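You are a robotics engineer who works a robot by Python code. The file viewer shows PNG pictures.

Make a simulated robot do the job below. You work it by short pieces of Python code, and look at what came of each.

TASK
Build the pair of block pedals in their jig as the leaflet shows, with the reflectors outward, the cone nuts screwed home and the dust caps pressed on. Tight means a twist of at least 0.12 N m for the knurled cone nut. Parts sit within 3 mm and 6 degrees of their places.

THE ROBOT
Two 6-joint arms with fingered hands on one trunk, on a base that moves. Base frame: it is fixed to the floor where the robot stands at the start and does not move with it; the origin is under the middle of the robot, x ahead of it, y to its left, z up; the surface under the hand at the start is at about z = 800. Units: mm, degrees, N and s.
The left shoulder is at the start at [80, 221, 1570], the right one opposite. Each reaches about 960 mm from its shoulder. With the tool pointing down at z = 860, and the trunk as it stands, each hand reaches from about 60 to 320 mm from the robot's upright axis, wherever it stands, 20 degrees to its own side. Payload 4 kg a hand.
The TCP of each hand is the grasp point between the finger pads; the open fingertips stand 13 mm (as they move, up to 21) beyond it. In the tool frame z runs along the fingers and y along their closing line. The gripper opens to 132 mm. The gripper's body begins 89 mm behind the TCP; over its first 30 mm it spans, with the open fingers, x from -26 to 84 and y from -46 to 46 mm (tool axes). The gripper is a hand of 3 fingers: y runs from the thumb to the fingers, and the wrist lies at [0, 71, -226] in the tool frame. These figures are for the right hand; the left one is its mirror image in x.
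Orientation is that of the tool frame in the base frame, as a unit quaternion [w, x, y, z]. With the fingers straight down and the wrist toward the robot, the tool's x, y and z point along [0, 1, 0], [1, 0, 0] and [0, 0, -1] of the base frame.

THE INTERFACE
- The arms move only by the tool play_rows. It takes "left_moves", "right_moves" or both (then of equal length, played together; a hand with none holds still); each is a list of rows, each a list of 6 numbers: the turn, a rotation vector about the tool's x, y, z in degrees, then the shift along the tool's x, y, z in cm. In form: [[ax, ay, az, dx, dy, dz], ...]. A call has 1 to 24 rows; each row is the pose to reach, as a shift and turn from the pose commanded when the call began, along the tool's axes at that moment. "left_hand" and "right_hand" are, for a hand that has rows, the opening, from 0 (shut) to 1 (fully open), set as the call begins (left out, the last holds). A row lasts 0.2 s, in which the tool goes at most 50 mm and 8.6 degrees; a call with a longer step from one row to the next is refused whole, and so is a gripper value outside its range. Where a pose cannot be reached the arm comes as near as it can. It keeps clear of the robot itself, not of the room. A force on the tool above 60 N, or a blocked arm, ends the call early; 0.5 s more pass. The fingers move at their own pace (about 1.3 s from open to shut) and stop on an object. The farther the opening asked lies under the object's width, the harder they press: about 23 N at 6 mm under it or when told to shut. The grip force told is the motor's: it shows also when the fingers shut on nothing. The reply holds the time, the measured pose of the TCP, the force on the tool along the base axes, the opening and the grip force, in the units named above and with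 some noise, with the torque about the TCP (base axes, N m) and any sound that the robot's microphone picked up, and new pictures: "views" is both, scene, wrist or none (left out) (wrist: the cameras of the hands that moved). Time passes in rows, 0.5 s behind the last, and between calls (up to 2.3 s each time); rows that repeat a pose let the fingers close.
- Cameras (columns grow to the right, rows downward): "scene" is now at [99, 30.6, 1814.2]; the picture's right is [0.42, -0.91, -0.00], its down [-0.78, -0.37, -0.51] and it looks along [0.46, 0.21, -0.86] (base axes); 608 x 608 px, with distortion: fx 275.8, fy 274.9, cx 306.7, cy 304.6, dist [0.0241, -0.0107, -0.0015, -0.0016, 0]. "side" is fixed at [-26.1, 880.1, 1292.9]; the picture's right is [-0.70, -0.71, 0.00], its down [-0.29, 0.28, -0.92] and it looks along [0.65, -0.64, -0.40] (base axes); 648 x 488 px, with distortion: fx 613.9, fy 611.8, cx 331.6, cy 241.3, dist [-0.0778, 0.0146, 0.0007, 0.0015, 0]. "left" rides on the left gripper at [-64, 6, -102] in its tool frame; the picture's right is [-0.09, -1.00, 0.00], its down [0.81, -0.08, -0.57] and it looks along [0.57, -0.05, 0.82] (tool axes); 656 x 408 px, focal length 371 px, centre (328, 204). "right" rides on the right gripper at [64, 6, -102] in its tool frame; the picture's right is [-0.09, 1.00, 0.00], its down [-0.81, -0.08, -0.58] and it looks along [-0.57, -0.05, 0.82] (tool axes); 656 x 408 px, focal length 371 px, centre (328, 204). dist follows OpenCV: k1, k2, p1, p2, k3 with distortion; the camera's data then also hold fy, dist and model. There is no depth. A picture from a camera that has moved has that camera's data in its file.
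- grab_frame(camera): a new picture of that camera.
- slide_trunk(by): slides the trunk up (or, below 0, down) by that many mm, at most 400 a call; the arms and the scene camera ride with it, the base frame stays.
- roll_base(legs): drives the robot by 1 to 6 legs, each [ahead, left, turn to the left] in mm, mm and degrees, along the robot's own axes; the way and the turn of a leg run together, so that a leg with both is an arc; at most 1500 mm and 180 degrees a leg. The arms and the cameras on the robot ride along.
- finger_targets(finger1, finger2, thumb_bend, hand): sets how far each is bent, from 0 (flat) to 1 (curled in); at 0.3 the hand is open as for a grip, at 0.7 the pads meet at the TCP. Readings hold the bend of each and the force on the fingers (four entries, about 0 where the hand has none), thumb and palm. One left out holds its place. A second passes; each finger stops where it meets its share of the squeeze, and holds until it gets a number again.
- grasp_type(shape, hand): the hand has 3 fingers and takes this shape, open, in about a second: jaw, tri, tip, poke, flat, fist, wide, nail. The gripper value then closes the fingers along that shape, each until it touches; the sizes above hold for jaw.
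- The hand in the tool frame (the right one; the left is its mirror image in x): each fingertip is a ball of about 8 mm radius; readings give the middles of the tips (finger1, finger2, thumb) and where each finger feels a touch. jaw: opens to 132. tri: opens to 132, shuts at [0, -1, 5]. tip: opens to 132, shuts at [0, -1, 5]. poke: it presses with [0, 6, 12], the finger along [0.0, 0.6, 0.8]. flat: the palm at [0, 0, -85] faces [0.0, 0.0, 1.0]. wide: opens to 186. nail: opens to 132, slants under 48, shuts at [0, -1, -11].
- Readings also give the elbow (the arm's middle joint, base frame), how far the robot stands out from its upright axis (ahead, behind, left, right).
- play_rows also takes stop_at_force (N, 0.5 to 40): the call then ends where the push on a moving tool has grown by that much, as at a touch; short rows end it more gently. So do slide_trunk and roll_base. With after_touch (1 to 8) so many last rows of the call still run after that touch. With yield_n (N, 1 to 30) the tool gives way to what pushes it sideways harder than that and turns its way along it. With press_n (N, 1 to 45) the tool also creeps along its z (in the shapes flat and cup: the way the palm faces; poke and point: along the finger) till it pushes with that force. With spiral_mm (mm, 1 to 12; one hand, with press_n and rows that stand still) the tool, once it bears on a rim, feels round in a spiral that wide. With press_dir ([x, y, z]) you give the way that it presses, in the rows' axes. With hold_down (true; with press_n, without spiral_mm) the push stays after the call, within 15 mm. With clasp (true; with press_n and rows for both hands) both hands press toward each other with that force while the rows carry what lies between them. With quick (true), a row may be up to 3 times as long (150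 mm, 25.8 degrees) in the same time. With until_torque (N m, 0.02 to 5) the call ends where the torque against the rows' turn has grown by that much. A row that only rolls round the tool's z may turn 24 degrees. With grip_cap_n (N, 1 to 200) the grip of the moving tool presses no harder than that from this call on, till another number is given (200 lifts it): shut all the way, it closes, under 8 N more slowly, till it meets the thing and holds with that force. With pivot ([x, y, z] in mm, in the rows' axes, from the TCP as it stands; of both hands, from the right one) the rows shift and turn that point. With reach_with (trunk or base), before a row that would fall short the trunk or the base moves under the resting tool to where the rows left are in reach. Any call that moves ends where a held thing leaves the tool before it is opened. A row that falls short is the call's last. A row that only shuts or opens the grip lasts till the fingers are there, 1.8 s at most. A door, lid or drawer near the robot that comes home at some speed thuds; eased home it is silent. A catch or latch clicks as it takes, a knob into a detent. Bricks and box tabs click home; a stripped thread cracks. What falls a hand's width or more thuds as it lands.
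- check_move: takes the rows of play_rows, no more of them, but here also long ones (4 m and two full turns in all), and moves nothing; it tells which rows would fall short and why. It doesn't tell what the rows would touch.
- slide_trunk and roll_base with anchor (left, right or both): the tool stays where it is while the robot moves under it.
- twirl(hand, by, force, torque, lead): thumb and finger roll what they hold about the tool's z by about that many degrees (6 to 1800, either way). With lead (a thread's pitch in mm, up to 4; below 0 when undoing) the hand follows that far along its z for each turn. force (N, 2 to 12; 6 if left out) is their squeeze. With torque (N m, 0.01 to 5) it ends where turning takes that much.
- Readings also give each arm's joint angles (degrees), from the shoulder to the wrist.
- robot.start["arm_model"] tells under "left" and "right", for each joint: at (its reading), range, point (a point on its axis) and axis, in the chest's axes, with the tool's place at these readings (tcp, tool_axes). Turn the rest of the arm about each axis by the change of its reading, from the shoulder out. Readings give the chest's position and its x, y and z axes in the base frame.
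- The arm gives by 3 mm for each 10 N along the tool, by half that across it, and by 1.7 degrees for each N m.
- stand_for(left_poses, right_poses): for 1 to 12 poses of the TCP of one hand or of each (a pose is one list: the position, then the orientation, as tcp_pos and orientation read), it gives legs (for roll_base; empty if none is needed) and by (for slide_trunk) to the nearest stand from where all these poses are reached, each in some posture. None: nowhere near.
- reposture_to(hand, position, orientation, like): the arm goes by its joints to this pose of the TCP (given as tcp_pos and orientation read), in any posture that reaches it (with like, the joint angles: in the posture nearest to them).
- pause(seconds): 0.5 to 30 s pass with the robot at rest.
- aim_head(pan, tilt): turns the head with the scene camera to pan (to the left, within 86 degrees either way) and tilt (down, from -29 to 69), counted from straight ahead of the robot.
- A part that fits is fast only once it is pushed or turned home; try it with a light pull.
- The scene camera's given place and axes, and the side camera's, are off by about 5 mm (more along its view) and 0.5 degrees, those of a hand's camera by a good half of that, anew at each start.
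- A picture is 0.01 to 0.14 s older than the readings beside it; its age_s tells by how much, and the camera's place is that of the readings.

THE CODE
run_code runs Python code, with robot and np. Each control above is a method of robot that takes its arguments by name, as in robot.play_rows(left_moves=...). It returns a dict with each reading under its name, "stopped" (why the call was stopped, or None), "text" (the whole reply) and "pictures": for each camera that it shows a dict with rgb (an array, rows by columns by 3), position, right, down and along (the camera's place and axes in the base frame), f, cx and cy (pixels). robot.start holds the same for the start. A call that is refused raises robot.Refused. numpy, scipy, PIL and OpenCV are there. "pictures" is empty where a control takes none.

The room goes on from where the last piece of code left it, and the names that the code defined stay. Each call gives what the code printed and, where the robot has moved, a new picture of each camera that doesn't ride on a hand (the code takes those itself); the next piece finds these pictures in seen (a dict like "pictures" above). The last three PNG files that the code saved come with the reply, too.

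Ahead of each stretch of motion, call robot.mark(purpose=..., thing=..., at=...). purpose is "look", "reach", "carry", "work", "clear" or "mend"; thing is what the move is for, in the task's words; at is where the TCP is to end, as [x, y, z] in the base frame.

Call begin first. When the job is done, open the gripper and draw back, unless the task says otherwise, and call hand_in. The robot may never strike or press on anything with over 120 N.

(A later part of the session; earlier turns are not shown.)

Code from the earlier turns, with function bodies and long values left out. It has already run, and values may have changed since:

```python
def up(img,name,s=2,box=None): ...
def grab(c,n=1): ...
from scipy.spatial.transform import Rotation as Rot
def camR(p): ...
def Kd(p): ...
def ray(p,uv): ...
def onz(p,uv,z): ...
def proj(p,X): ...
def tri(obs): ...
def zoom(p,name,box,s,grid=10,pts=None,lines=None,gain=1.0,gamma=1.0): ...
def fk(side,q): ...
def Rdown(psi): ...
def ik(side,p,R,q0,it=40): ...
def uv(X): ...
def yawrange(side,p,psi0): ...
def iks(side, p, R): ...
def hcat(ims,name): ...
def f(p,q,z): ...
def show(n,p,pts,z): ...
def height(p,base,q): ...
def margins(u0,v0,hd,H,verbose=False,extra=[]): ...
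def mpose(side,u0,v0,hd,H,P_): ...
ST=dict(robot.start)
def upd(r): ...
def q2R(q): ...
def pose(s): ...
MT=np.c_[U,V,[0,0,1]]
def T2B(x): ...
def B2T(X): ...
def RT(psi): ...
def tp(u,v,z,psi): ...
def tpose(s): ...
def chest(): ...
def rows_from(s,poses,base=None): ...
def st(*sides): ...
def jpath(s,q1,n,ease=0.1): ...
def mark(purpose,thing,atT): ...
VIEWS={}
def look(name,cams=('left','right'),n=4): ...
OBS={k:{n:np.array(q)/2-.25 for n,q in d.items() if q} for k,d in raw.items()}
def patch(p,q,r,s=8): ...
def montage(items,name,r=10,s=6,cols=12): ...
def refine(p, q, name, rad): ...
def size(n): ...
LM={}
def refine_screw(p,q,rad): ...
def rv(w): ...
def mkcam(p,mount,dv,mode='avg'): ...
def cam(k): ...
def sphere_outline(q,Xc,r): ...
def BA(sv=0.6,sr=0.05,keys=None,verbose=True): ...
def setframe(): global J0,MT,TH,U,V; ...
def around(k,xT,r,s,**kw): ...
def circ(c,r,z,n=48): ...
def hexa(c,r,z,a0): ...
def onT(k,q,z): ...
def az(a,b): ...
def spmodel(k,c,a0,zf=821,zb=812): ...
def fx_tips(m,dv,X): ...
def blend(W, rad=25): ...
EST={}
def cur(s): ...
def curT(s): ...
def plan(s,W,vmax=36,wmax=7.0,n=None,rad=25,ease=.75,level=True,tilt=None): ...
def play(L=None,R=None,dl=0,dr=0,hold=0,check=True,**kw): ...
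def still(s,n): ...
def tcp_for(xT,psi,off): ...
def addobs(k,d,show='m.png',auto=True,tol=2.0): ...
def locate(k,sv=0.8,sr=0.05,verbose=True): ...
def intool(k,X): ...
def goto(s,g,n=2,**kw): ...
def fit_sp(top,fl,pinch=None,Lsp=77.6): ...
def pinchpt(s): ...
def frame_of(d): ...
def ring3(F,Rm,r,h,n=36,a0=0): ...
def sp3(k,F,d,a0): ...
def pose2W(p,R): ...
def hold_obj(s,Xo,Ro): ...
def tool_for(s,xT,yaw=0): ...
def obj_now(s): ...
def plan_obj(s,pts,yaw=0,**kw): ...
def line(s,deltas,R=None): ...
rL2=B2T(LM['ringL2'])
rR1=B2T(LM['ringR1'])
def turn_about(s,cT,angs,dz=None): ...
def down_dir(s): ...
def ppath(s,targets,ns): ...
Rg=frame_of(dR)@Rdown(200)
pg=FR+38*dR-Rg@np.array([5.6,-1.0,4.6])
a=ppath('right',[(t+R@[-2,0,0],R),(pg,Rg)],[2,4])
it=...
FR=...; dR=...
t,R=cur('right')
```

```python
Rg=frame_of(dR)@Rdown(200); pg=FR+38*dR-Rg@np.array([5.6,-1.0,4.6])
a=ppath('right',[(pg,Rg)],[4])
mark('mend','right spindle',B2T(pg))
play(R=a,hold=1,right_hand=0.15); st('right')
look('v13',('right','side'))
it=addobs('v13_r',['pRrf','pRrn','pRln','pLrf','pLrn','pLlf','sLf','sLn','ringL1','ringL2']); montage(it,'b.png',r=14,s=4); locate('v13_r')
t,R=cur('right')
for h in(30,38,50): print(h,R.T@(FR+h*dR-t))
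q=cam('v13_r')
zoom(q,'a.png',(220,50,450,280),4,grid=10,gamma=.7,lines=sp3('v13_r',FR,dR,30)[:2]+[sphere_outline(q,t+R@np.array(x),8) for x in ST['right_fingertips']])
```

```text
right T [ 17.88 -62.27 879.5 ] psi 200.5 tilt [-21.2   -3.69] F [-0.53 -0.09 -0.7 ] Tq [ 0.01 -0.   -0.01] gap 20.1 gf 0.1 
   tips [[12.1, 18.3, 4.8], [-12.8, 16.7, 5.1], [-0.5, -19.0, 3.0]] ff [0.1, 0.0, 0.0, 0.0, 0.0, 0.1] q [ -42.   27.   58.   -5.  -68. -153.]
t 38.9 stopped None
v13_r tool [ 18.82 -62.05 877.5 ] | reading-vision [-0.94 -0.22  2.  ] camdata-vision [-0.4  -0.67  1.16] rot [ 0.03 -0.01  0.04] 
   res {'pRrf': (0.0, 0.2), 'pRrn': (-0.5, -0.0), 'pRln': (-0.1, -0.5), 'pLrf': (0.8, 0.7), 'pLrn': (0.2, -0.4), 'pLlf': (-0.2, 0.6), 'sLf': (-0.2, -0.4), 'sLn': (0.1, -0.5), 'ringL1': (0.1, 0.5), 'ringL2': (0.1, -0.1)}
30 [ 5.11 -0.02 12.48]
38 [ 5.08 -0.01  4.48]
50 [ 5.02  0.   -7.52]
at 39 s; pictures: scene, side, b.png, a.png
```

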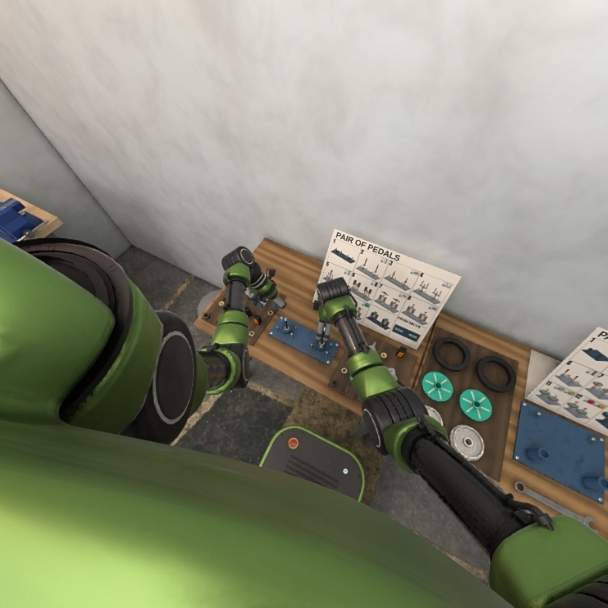

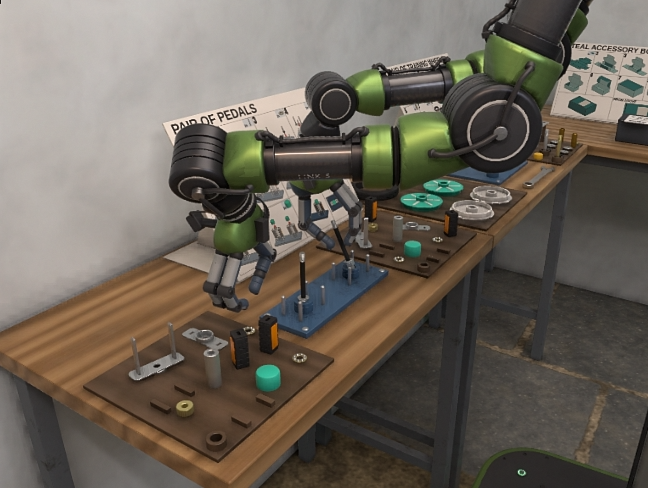

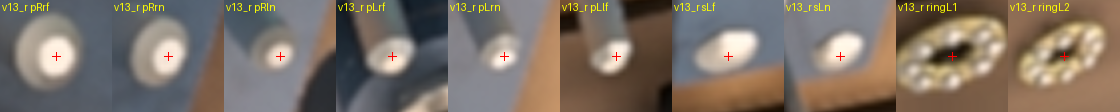

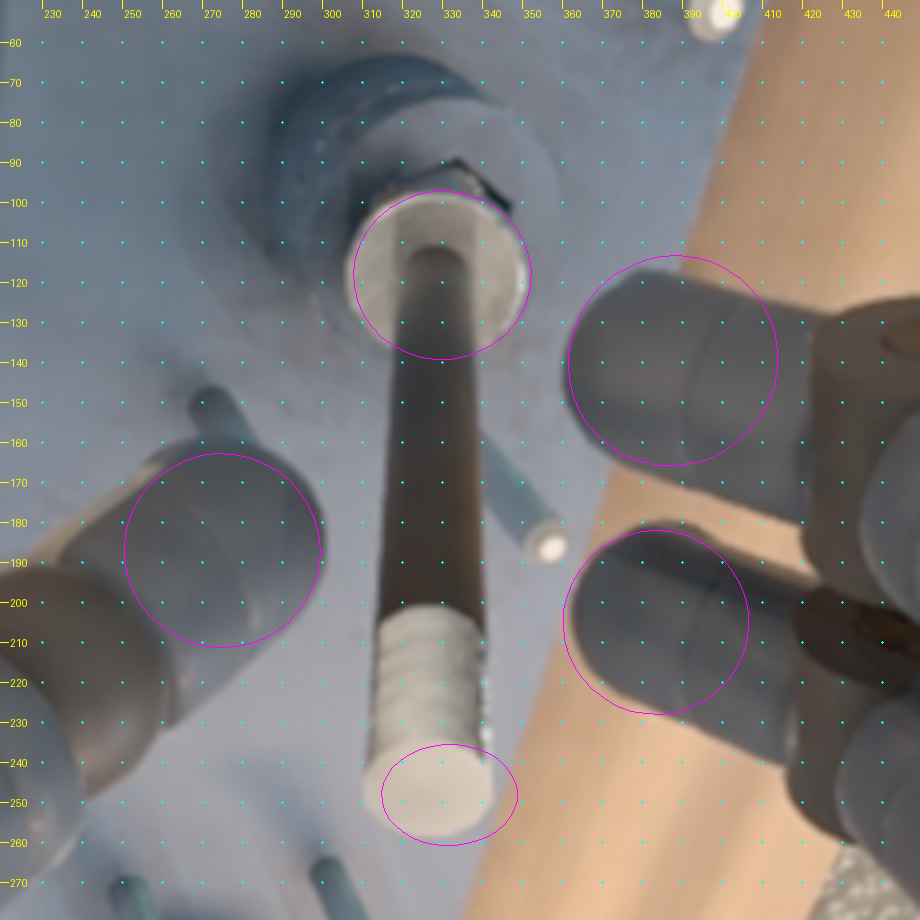

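```python
e=cur('right'); q=cam('v13_r')
FR=FR+e[1]@[0,-0.4,0]; T_=FR+77.6*dR+e[1]@[0,-0.9,0]; dR=(T_-FR)/np.linalg.norm(T_-FR)
mark('mend','right spindle',B2T(e[0]))
play(R=still('right',5),right_hand=0,grip_cap_n=5); st('right'); print(ST.get('right_touch'))
EST['right']=(ST['time_s'],*e)
ff=ST['right_finger forces']
if ff[0]>1.5 and ff[4]>1.5:
    hold_obj('right',FR+1.0*dR,frame_of(dR))
    a=ppath('right',[tool_for('right',(0,-70,838.5)),tool_for('right',(0,-70,828.5))],[6,4])
    mark('mend','right spindle',B2T(a[-1][0]))
    play(R=a,hold=1,stop_at_force=3); st('right'); print(ST.get('right_touch'))
look('v14',('right','side'))
it=addobs('v14_r',['pRrf','pRrn','pLrn','sLn','pLln']); montage(it,'b.png',r=14,s=4); locate('v14_r')
hcat([zoom(cam('v14_r'),None,(240,55,410,280),4,grid=10,gamma=.8,lines=sp3('v14_r',T2B([0,-70,830.7]),np.array([0,0,1.]),30)[:2]),zoom(cam('v14_side'),None,(333,205,370,285),11,grid=5,gamma=.7,lines=sp3('v14_side',T2B([0,-70,830.7]),np.array([0,0,1.]),30)[:2])],'a.png')
```

```text
right T [ 17.86 -62.37 879.6 ] psi 200.5 tilt [-21.2   -3.69] F [ 0.62 -0.44  0.8 ] Tq [0.   0.01 0.03] gap 0.0 gf 4.9 
   tips [[11.1, 8.7, 5.6], [-12.3, 3.8, 4.0], [0.6, -7.6, 4.7]] ff [4.2, 0.0, 0.1, 0.0, 4.3, 0.0] q [ -42.   27.   58.   -5.  -68. -153.]
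t 40.6 stopped None
[[8.2, 5.5, 6.2], None, [2.7, -2.2, 3.7]]
>> ["stopped in row 11 (right hand): the force on the tool changed by as much as was asked; the commanded pose now lies on the row's line, as far along as the tool got"]
right T [ -1.49 -64.68 875.3 ] psi 199.8 tilt [0.4  0.11] F [0.32 0.54 0.3 ] Tq [-0.   -0.01 -0.03] gap 0.0 gf 5.1 
   tips [[11.1, 8.7, 5.6], [-12.3, 3.8, 4.0], [0.6, -7.6, 4.7]] ff [4.9, 0.0, 0.0, 0.1, 4.9, 0.0] q [ -50.   12.   79.  -25.  -58. -140.]
t 43.4 stopped stopped in row 11 (right hand): the force on the tool changed by as much as was asked; the commanded pose now lies on the row's line, as far along as the tool got
[[7.2, 5.3, 5.7], None, [2.6, -2.3, 3.6]]
v14_r tool [ -1.94 -64.53 873.65] | reading-vision [ 0.45 -0.15  1.65] camdata-vision [ 0.68 -1.85 -0.59] rot [-0.02 -0.01 -0.17] 
   res {'pRrf': (0.1, 0.1), 'pRrn': (0.5, 0.1), 'pLrn': (-0.4, -0.1), 'sLn': (-0.2, -1.1), 'pLln': (-0.4, 0.2)}
at 43 s; pictures: scene, side, b.png, a.png
```

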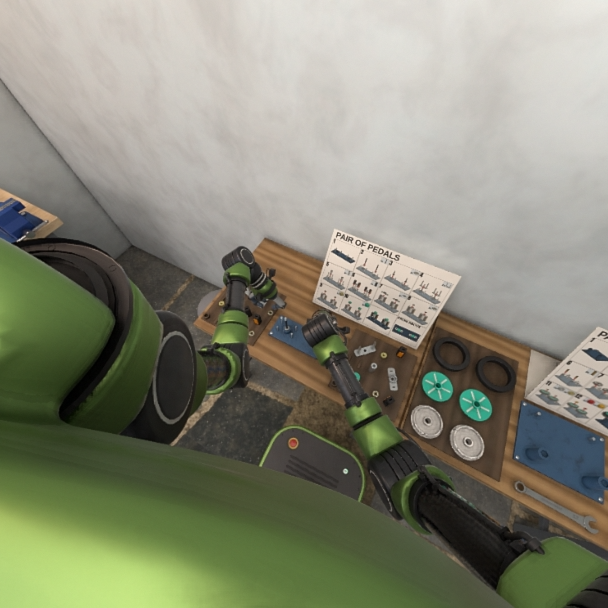

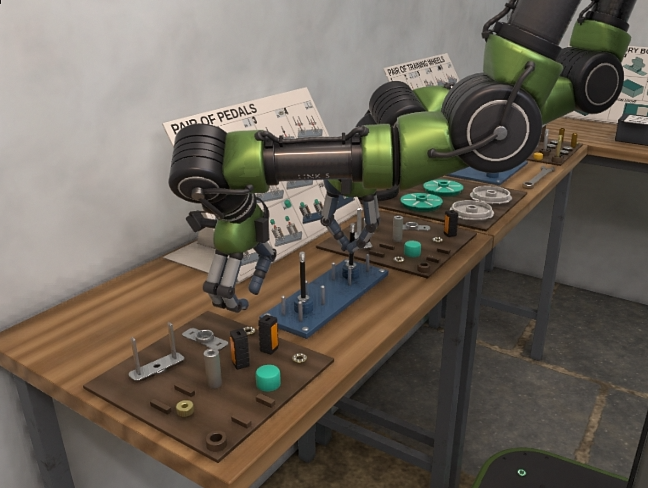

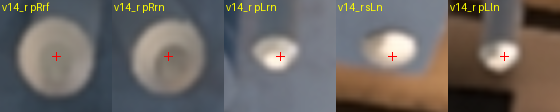

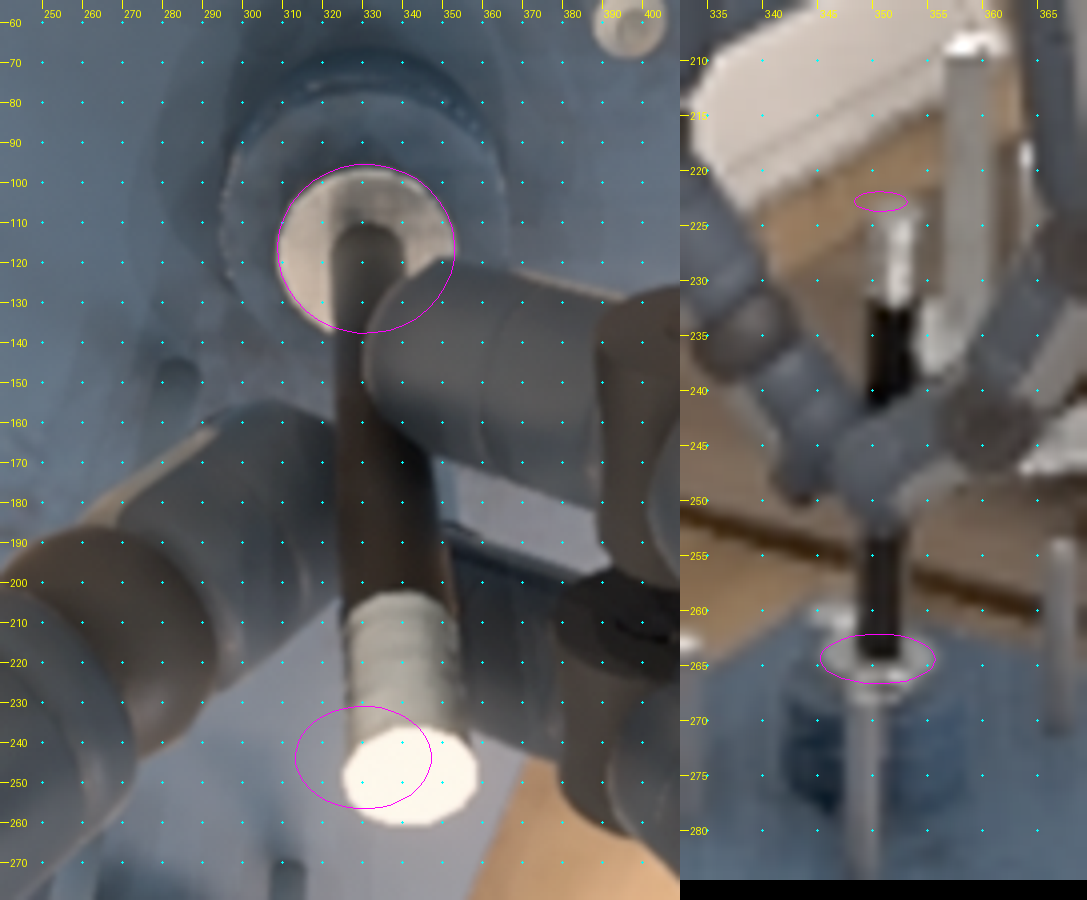

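```python
eL=cam('v9_l')['tool']; eR=cur('right'); cR=curT('right')
mark('clear','right spindle',cR)
upd(robot.grasp_type(shape='nail',hand='right'))
EST['left']=(ST['time_s'],*eL); EST['right']=(ST['time_s'],*eR)
cL=curT('left')
gL=tcp_for([rL2[0],rL2[1],822],112,[0,2,0]); gR=tcp_for([rR1[0],rR1[1],822],155,[0,2,0])
a=plan('left',[cL+[-8,0,20,4],[gL[0],gL[1],877,112],gL],vmax=22,rad=[10,20])
b=plan('right',[cR+[0,0,52,0],[-30,-180,cR[2]+45,180],[gR[0],gR[1],880,155],gR],vmax=32,rad=[18,40,25])
print(len(a),len(b))
mark('reach','ball rings',gR)
play(a,b,dl=max(0,len(b)-len(a)-2),hold=1,right_hand=0.22); st()
look('v15',('left','right','side'))
up(VIEWS['v15_l']['rgb'],'a.png',2); up(VIEWS['v15_r']['rgb'],'b.png',2)
```

```text
10 14
left T [-71.64 175.99 822.4 ] psi 112.1 tilt [0.11 0.01] F [-1.    0.12 -0.3 ] Tq [0.03 0.03 0.  ] gap 28.8 gf 0.1 
   tips [[-12.6, 22.0, -11.3], [11.5, 23.1, -11.7], [0.1, -23.0, -11.8]] ff [0.0, 0.1, 0.0, 0.1, 0.1, 0.0] q [ 40.  -0.  85.  38. -99.  70.]
right T [ -58.64 -302.36  822.2 ] psi 155.0 tilt [0.   0.26] F [-0.66 -1.6   0.  ] Tq [-0.01  0.    0.02] gap 28.5 gf 0.0 
   tips [[11.8, 21.8, -11.7], [-12.4, 22.5, -10.8], [-0.5, -23.0, -12.4]] ff [0.0, 0.0, 0.0, 0.0, 0.0, 0.1] q [ -36.  -13.   98.  -38.  -69. -107.]
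t 48.0 stopped None
at 48 s; pictures: scene, side, a.png, b.png
```

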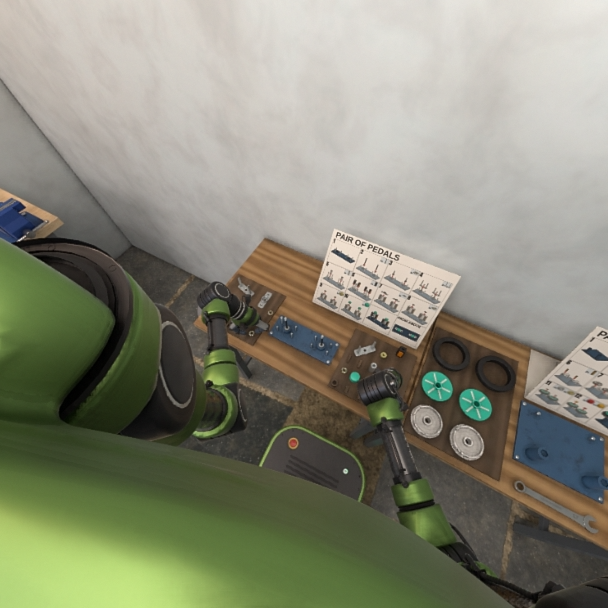

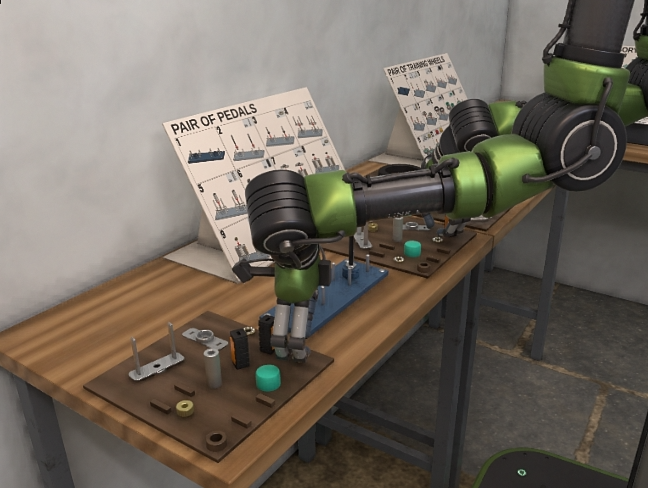

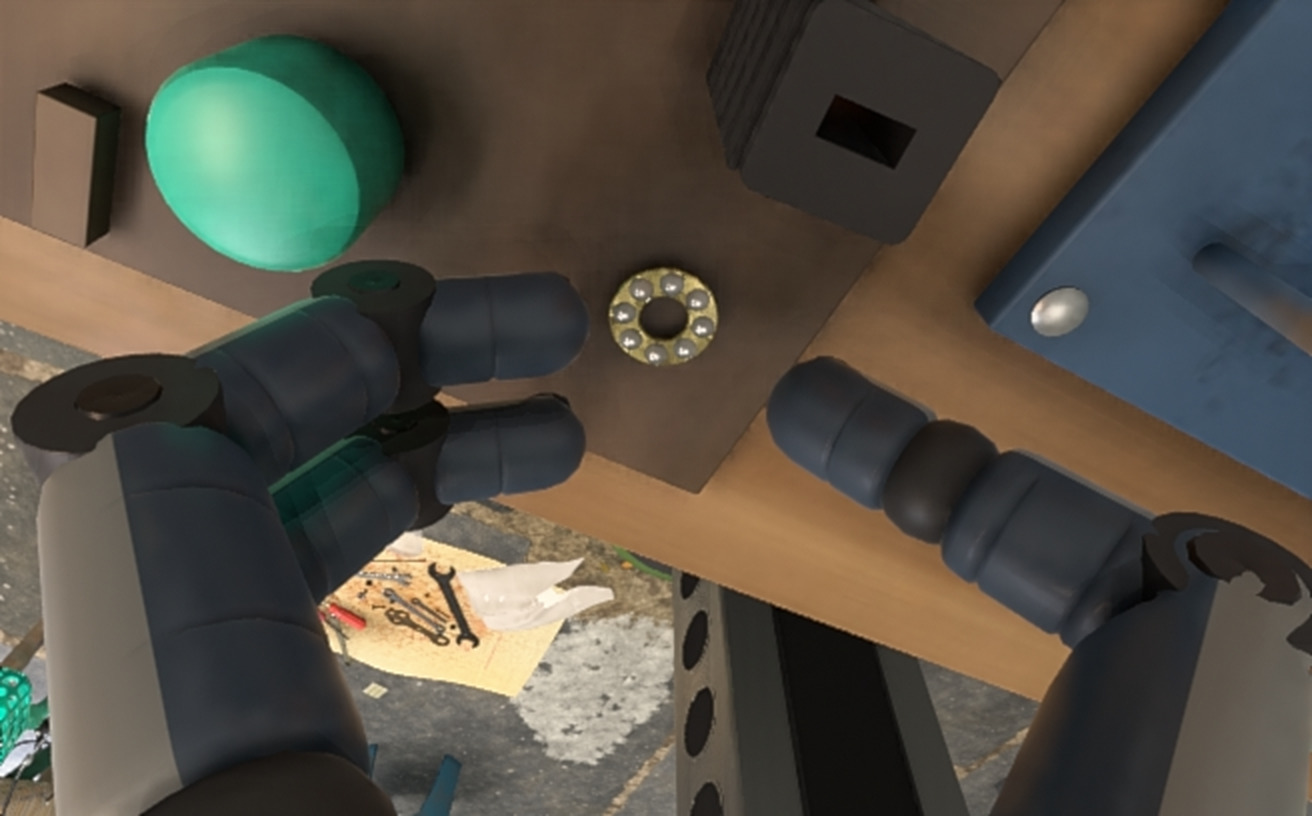

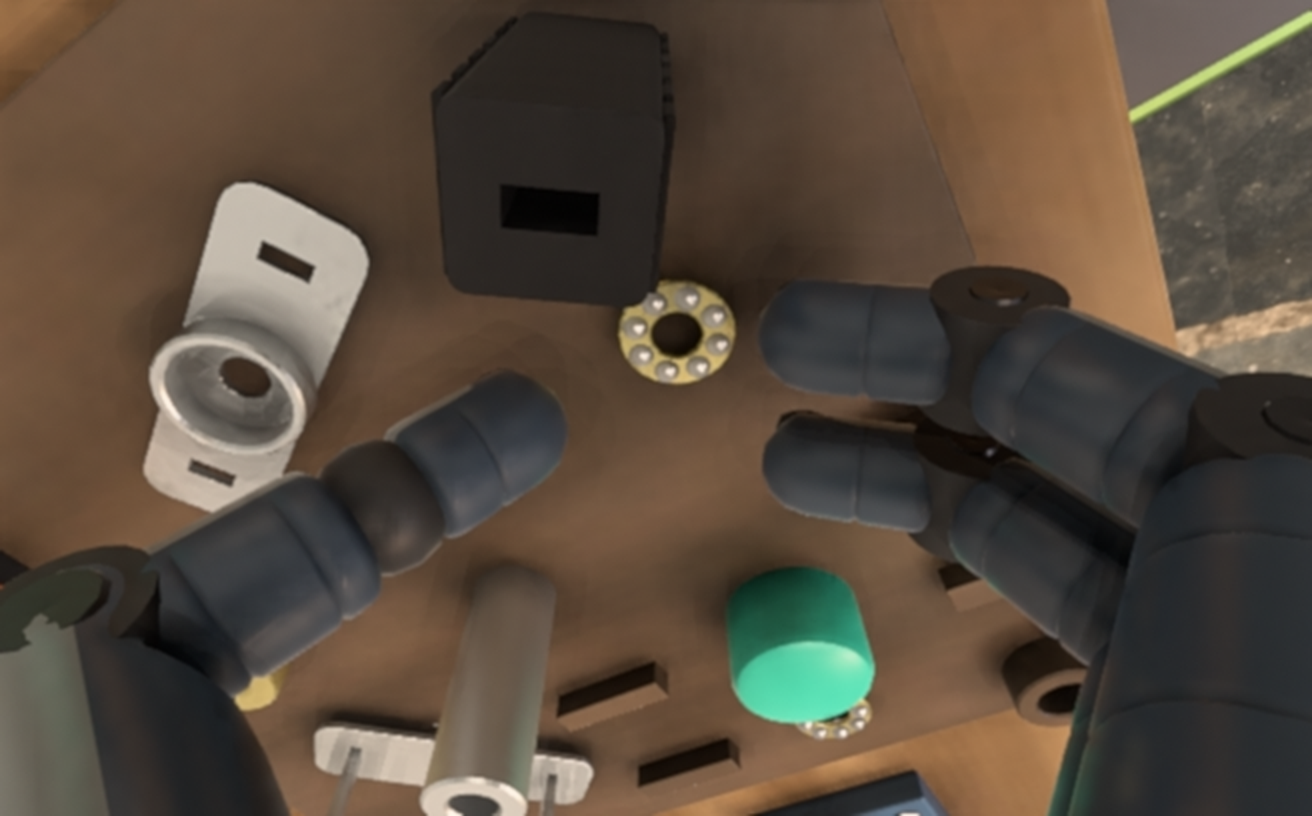

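```python
LM['oR2']=onz(cam('v0_r'),OBS['v0_r']['oR2'],808)
it=addobs('v15_l',dict(ringL2=(664,316),bLB=(866,131),sLn=(1059,311)))
it+=addobs('v15_r',dict(ringR1=(677,332),bR1=(550,210),oR2=(286,261),barR=(474,806)),tol=1.5)
OBS['v15_r'].pop('barR')
montage(it,'a.png',r=36,s=2.5); locate('v15_l'); locate('v15_r')
print(intool('v15_l',LM['ringL2']),intool('v15_r',LM['ringR1']))
ims=[]
for k,n in(('v15_l','ringL2'),('v15_r','ringR1')):
    q=cam(k); c=B2T(LM[n]); cc=proj(q,LM[n])
    ims.append(zoom(q,None,(cc[0]-36,cc[1]-36,cc[0]+36,cc[1]+36),10,grid=10,lines=[proj(q,circ(c,9,c[2])),proj(q,circ(c,4.2,c[2]))]))
hcat(ims,'b.png')
```

```text
v15_l tool [-70.76 177.42 823.02] | reading-vision [-0.88 -1.43 -0.62] camdata-vision [-0.98 -0.51 -0.23] rot [ 0.02  0.05 -0.04] 
   res {'ringL2': (-0.6, 0.5), 'bLB': (1.1, -0.3), 'sLn': (-1.7, 0.0)}
v15_r tool [ -58.5  -302.82  822.91] | reading-vision [-0.13  0.46 -0.71] camdata-vision [ 1.26  0.77 -0.06] rot [ 0.04 -0.02 -0.  ] 
   res {'ringR1': (-0.2, 1.4), 'bR1': (0.1, -0.7), 'oR2': (0.1, 0.3)}
[ 0.14  1.83 14.23] [-1.55  1.95 14.16]
at 48 s; pictures: a.png, b.png
```

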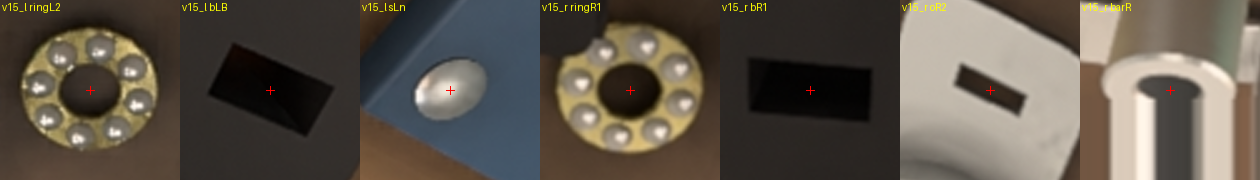

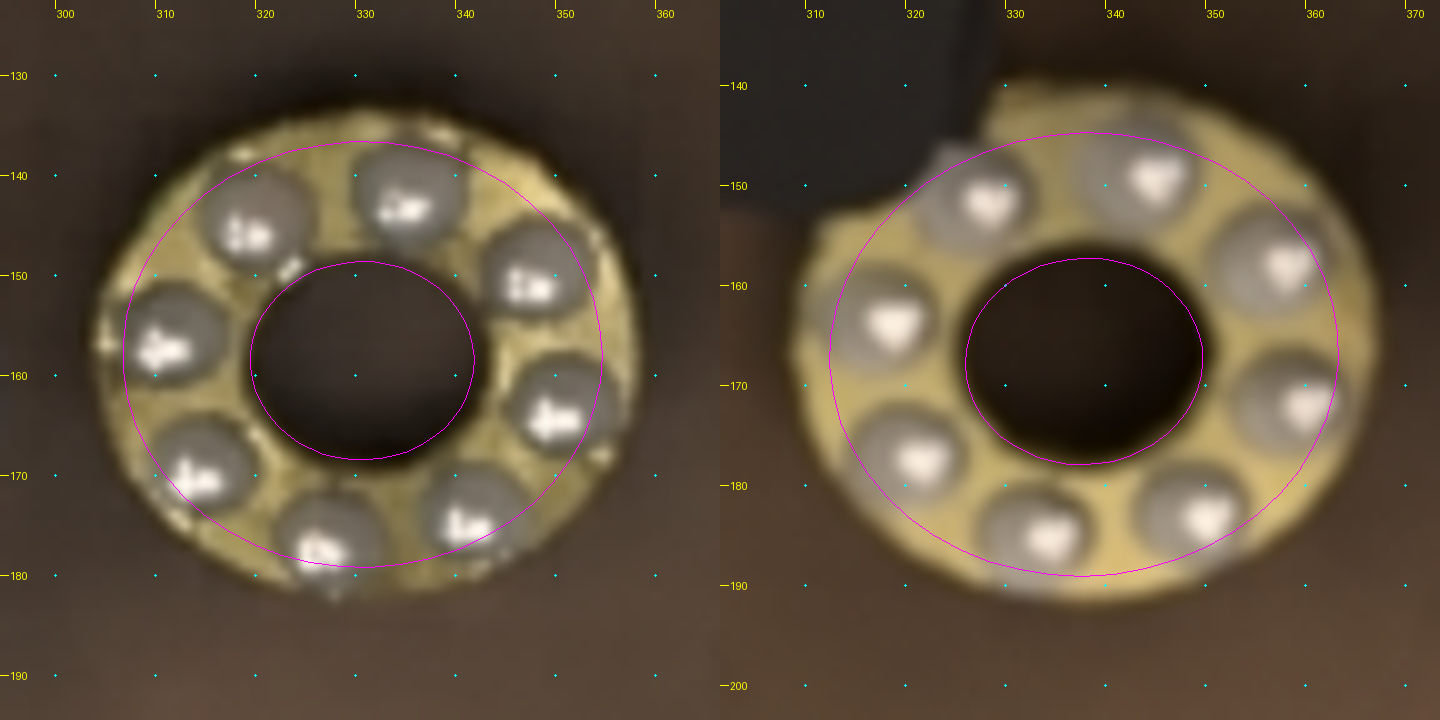

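```python
gL=tcp_for([rL2[0],rL2[1],807],112,[0,2,0]); gR=tcp_for([rR1[0],rR1[1],807],155,[-0.2,2,0])
mark('reach','ball rings',gL)
play(goto('left',gL,3),goto('right',gR,3)); st()
play(still('left',4),still('right',4),press_n=3); st()
look('v16')
print(ST.get('left_touch'),ST.get('right_touch'))
hcat([zoom(VIEWS[k],None,(220,120,450,280),3.4,grid=10,gamma=0.7) for k in('v16_l','v16_r')],'a.png')
```

```text
left T [-71.09 176.17 807.  ] psi 112.1 tilt [0.11 0.01] F [-0.85 -0.12 -1.4 ] Tq [-0.03 -0.03  0.05] gap 28.8 gf 0.1 
   tips [[-12.6, 22.0, -11.3], [11.5, 23.1, -11.7], [0.1, -23.0, -11.8]] ff [0.1, 0.0, 0.0, 0.1, 0.0, 0.0] q [ 40.   0.  82.  37. -97.  68.]
right T [ -57.27 -300.31  806.6 ] psi 155.2 tilt [ 0.15 -0.05] F [0.51 0.91 0.2 ] Tq [ 0.03 -0.02  0.01] gap 28.5 gf 0.0 
   tips [[11.8, 21.8, -11.7], [-12.4, 22.5, -10.8], [-0.5, -23.0, -12.4]] ff [0.1, 0.0, 0.0, 0.1, 0.1, 0.0] q [ -36.  -12.   94.  -39.  -67. -105.]
t 49.1 stopped None
left T [-71.09 176.17 804.4 ] psi 112.1 tilt [ 0.12 -0.1 ] F [-0.13 -0.59  3.4 ] Tq [-0.1  -0.02  0.02] gap 28.9 gf 0.0 
   tips [[-12.6, 22.0, -11.3], [11.5, 23.1, -11.7], [0.1, -23.0, -11.8]] ff [0.0, 0.0, 0.1, 0.0, 3.8, 0.0] q [ 40.   0.  81.  37. -97.  68.]
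right T [ -57.32 -301.01  803.9 ] psi 155.0 tilt [ 0.31 -0.1 ] F [1.36 0.11 3.9 ] Tq [-0.   -0.06 -0.01] gap 28.9 gf 0.1 
   tips [[11.8, 21.8, -11.7], [-12.4, 22.5, -10.8], [-0.5, -23.0, -12.4]] ff [0.0, 0.0, 0.0, 0.0, 3.3, 0.0] q [ -37.  -12.   93.  -39.  -67. -104.]
t 50.5 stopped None
[None, None, [1.5, -21.9, -2.2]] [None, None, [0.4, -22.3, -2.4]]
at 51 s; pictures: scene, side, a.png
```

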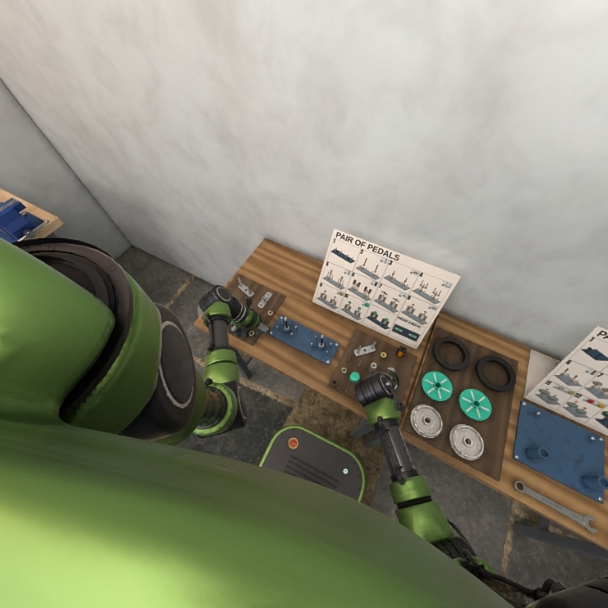

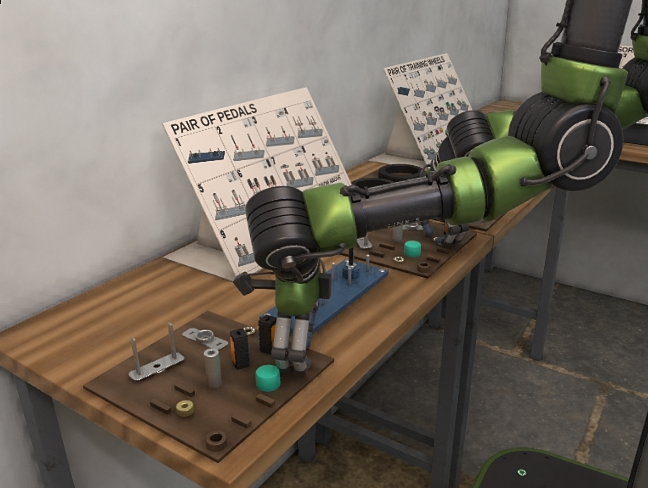

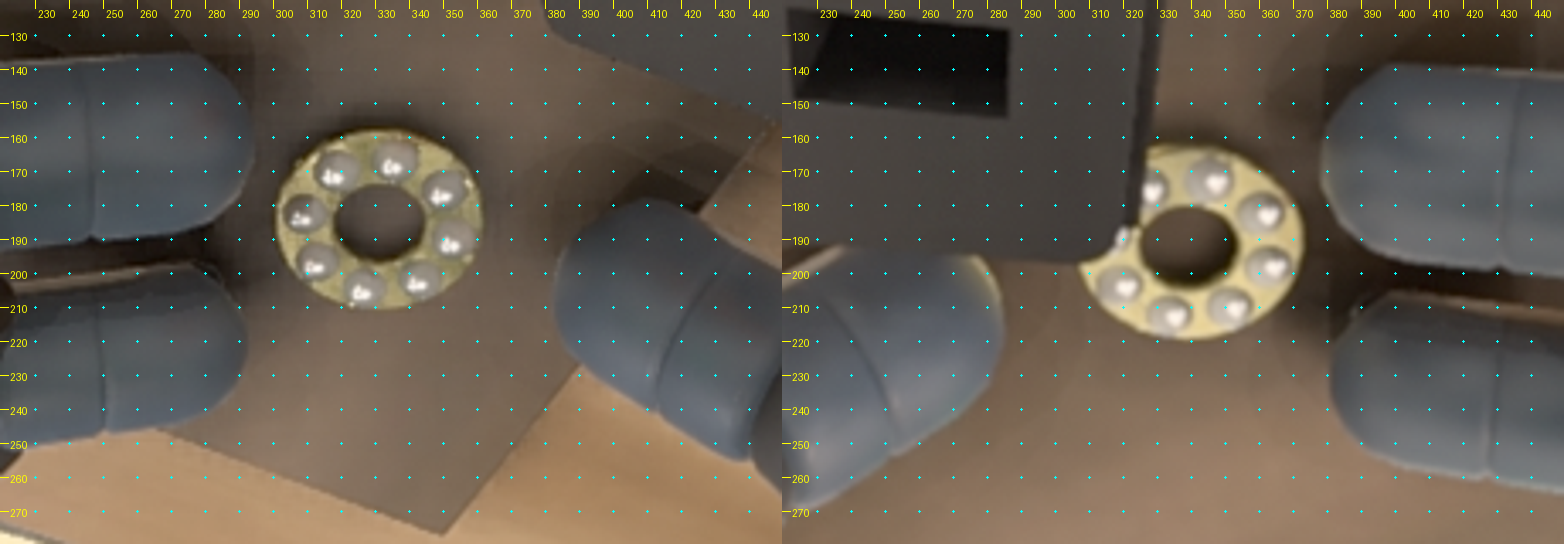

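```python
mark('reach','ball rings',curT('left'))
play(still('left',6),still('right',6),press_n=3,left_hand=0,right_hand=0,grip_cap_n=5); st()
look('v17')
print(ST.get('left_touch'),ST.get('right_touch'))
hcat([zoom(VIEWS[k],None,(220,120,450,280),3.4,grid=10,gamma=0.7) for k in('v17_l','v17_r')],'a.png')
```

```text
left T [-70.89 176.64 804.8 ] psi 112.1 tilt [0.11 0.01] F [ 0.68 -0.15  3.4 ] Tq [-0.01  0.    0.  ] gap 10.1 gf 5.3 
   tips [[-12.3, 12.0, -11.7], [11.9, 12.0, -10.8], [0.0, -12.6, -13.9]] ff [2.0, 2.4, 0.0, 0.0, 5.2, 0.0] q [ 40.   0.  81.  37. -97.  68.]
right T [ -57.13 -300.64  803.6 ] psi 155.1 tilt [ 0.26 -0.26] F [-0.02 -0.1   3.8 ] Tq [-0.05 -0.02  0.  ] gap 9.7 gf 4.8 
   tips [[12.4, 12.3, -10.9], [-12.7, 12.2, -11.6], [-0.7, -11.2, -13.0]] ff [2.7, 2.6, 0.1, 0.1, 5.8, 0.1] q [ -36.  -12.   93.  -39.  -67. -104.]
t 53.1 stopped None
[[-7.0, 6.8, -4.0], [6.5, 5.8, -3.9], [1.1, -9.0, -6.1]] [[7.3, 5.8, -4.4], [-7.2, 7.2, -4.3], [0.4, -9.0, -7.2]]
at 53 s; pictures: scene, side, a.png
```

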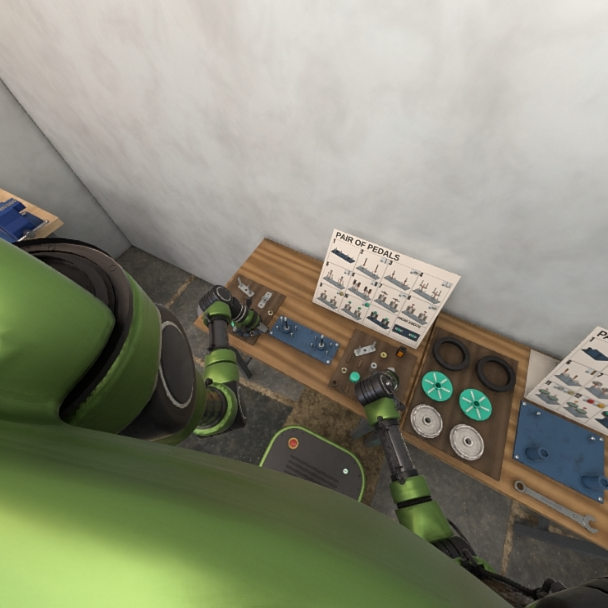

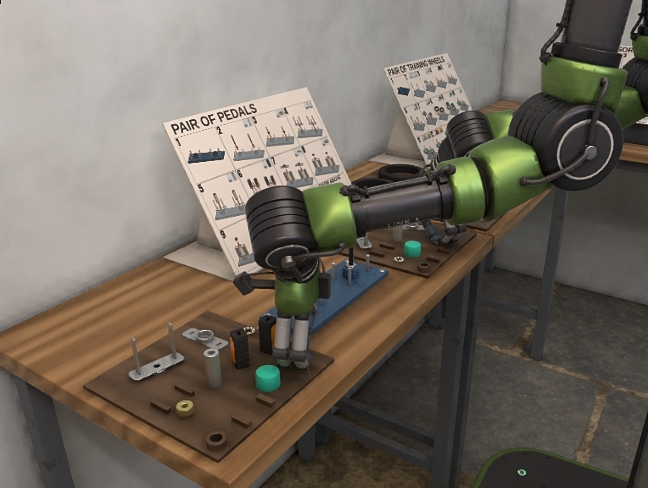

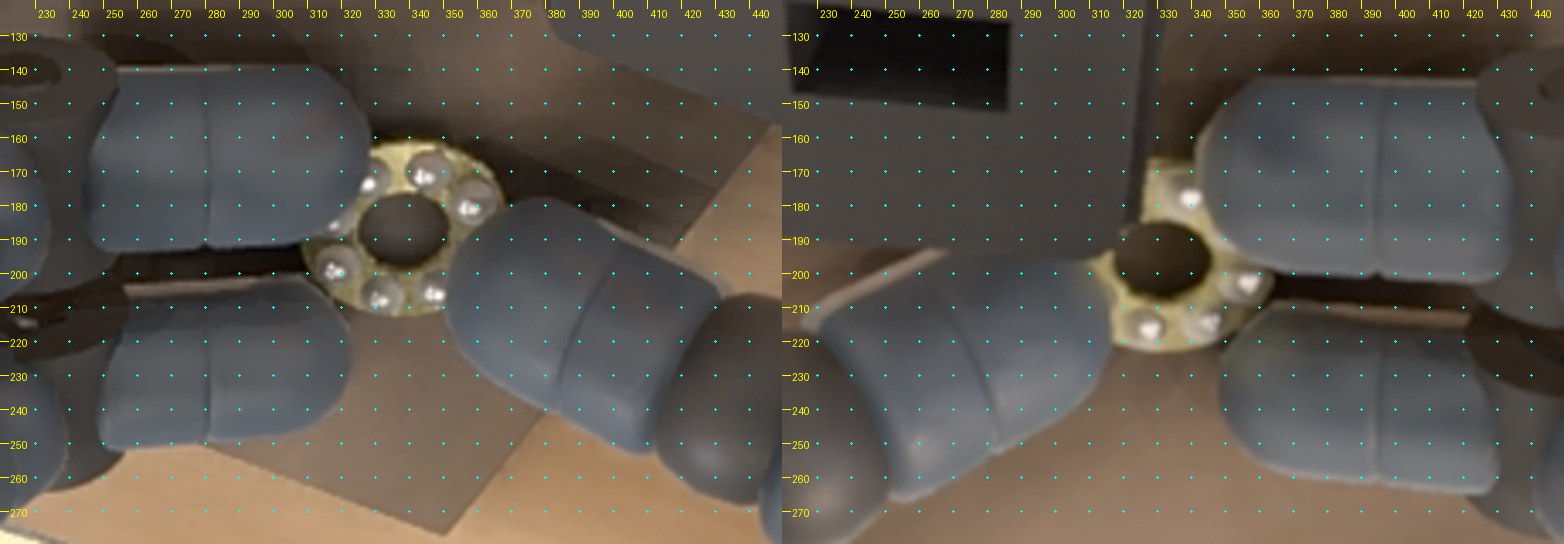

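```python
def ring_in_hand(k,px,z=-4.6):
    q=cam(k); t,R=q['tool']; o=R.T@(q['position']-t); v=R.T@ray(q,px); return o+v*(z-o[2])/v[2]
hl=ring_in_hand('v17_l',(338.3,187)); hr=ring_in_hand('v17_r',(331.5,195.7)); print(hl,hr)
cL=curT('left'); cR=curT('right')
gL=tcp_for([0,70,911],130,[hl[0],hl[1],0]); gR=tcp_for([0,-70,911],185,[hr[0],hr[1],0])
def lift_then(s,W,h=16,**kw):
    t,R=cur(s); pre=[(t+[0,0,z],R) for z in np.arange(6,h+1,10)]
    sv=EST.get(s); EST[s]=(ST['time_s'],*pre[-1]); rest=plan(s,W,**kw)
    if sv: EST[s]=sv
    else: EST.pop(s)
    return pre+rest
a=lift_then('left',[cL+[0,0,85,6],[-25,110,925,128],gL+[0,0,12,0],gL],vmax=24,rad=[30,20,8])
b=lift_then('right',[cR+[0,0,85,4],[-20,-140,925,178],gR+[0,0,12,0],gR],vmax=30,rad=[30,30,8])
print(len(a),len(b))
mark('carry','ball rings',gL)
play(a,b,hold=1); st()
look('v18',('left','right','side'))
up(VIEWS['v18_l']['rgb'],'a.png',2); up(VIEWS['v18_r']['rgb'],'b.png',2)
```

```text
[ 0.44 -0.74 -4.6 ] [-0.59 -0.36 -4.6 ]
14 15
left T [ -1.26  68.24 908.8 ] psi 129.9 tilt [-0.11 -0.03] F [-0.16 -0.27 -0.4 ] Tq [-0.03  0.01 -0.01] gap 9.0 gf 5.1 
   tips [[-12.4, 12.3, -10.5], [11.9, 11.1, -11.8], [-0.9, -13.5, -13.4]] ff [2.3, 1.3, 0.1, 0.1, 2.6, 0.1] q [ 20.  -5. 104.  38. -87. 109.]
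right T [  1.33 -69.6  909.3 ] psi 184.7 tilt [-0.42 -0.22] F [-0.24 -0.15 -0.4 ] Tq [ 0.    0.   -0.02] gap 8.6 gf 5.0 
   tips [[11.8, 10.7, -11.1], [-12.4, 10.4, -11.7], [-0.7, -11.2, -13.0]] ff [2.1, 1.8, 0.1, 0.0, 3.2, 0.0] q [ -51.   14.   82.  -31.  -71. -127.]
t 56.4 stopped None
at 56 s; pictures: scene, side, a.png, b.png
```

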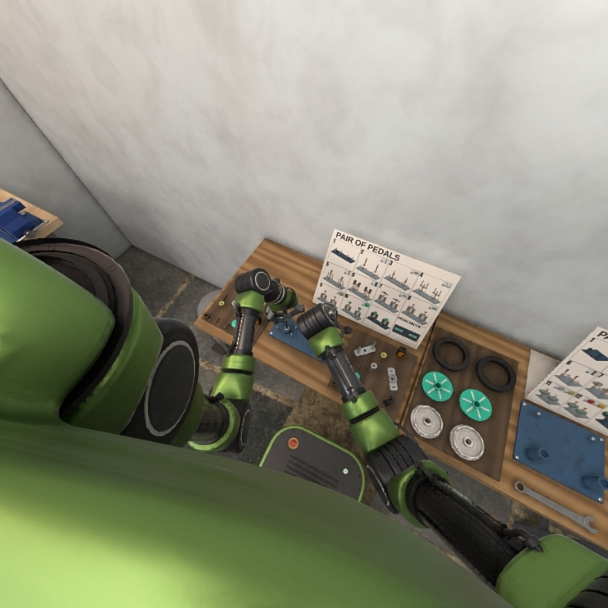

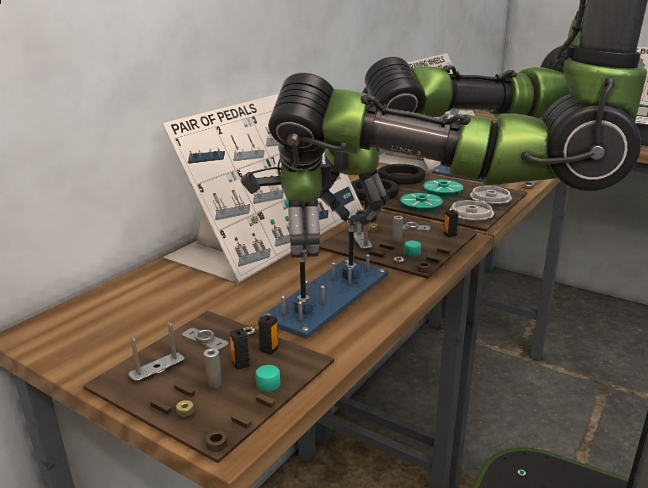

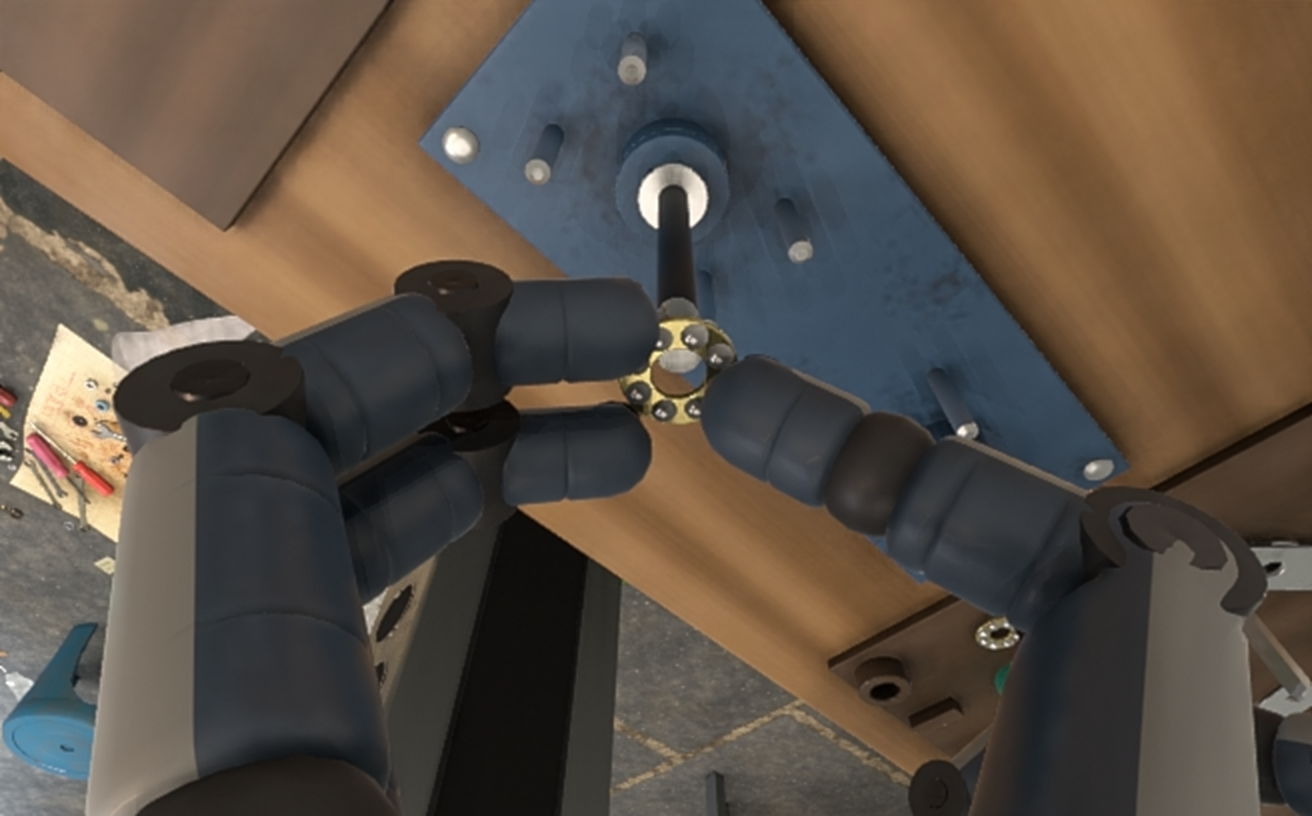

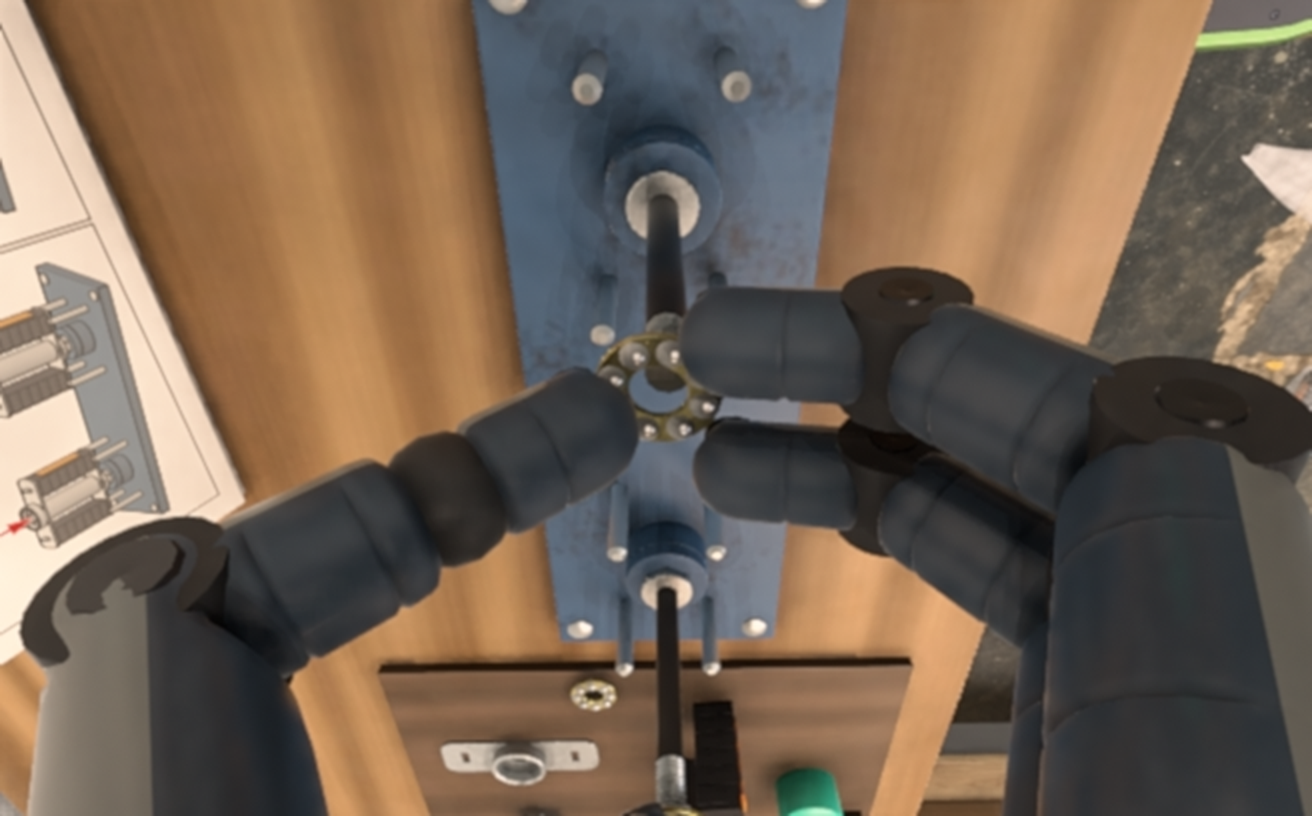

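```python
it=addobs('v18_l',dict(pLlf=(632,70),pLln=(538,172),pLrf=(800,251),sLn=(461,145),pRlf=(967,431),sRf=(1098,469),ringR2=(998,634)))
it+=addobs('v18_r',dict(pRrf=(587,90),pRrn=(736,87),pRlf=(602,335),pLrf=(617,553),pLrn=(716,552),pLlf=(625,669),pLln=(711,669),sLf=(580,628),sLn=(754,626),ringL1=(594,695)))
montage(it,'b.png',r=14,s=4,cols=10); locate('v18_l'); locate('v18_r')
ZT=908.3
ims=[]
for k,v in(('v18_l',70),('v18_r',-70)):
    q=cam(k); cc=proj(q,T2B([0,v,ZT]))
    ims.append(zoom(q,None,(cc[0]-38,cc[1]-32,cc[0]+38,cc[1]+46),10,grid=5,gamma=.7,lines=[proj(q,circ((0,v),4,ZT)),proj(q,circ((0,v),4,ZT-15))]))
hcat(ims,'a.png')
```

```text
v18_l tool [ -0.99  70.06 908.7 ] | reading-vision [-0.27 -1.82  0.1 ] camdata-vision [-0.44 -0.39  0.14] rot [-0.03 -0.03  0.02] 
   res {'pLlf': (-0.4, 0.5), 'pLln': (-0.2, -1.3), 'pLrf': (-0.0, 0.2), 'sLn': (1.1, -0.4), 'pRlf': (-0.4, 0.0), 'sRf': (0.1, 0.1), 'ringR2': (1.7, -0.0)}
v18_r tool [  0.56 -70.67 908.93] | reading-vision [0.77 1.07 0.37] camdata-vision [ 0.57 -1.01 -0.43] rot [ 0.01 -0.   -0.16] 
   res {'pRrf': (0.0, -0.2), 'pRrn': (0.7, 0.2), 'pRlf': (0.4, 0.3), 'pLrf': (-0.5, -0.1), 'pLrn': (-0.0, -0.8), 'pLlf': (-0.4, -0.0), 'pLln': (-0.2, -0.2), 'sLf': (-0.2, 0.3), 'sLn': (-0.1, 0.2), 'ringL1': (0.1, 0.3)}
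at 56 s; pictures: b.png, a.png
```

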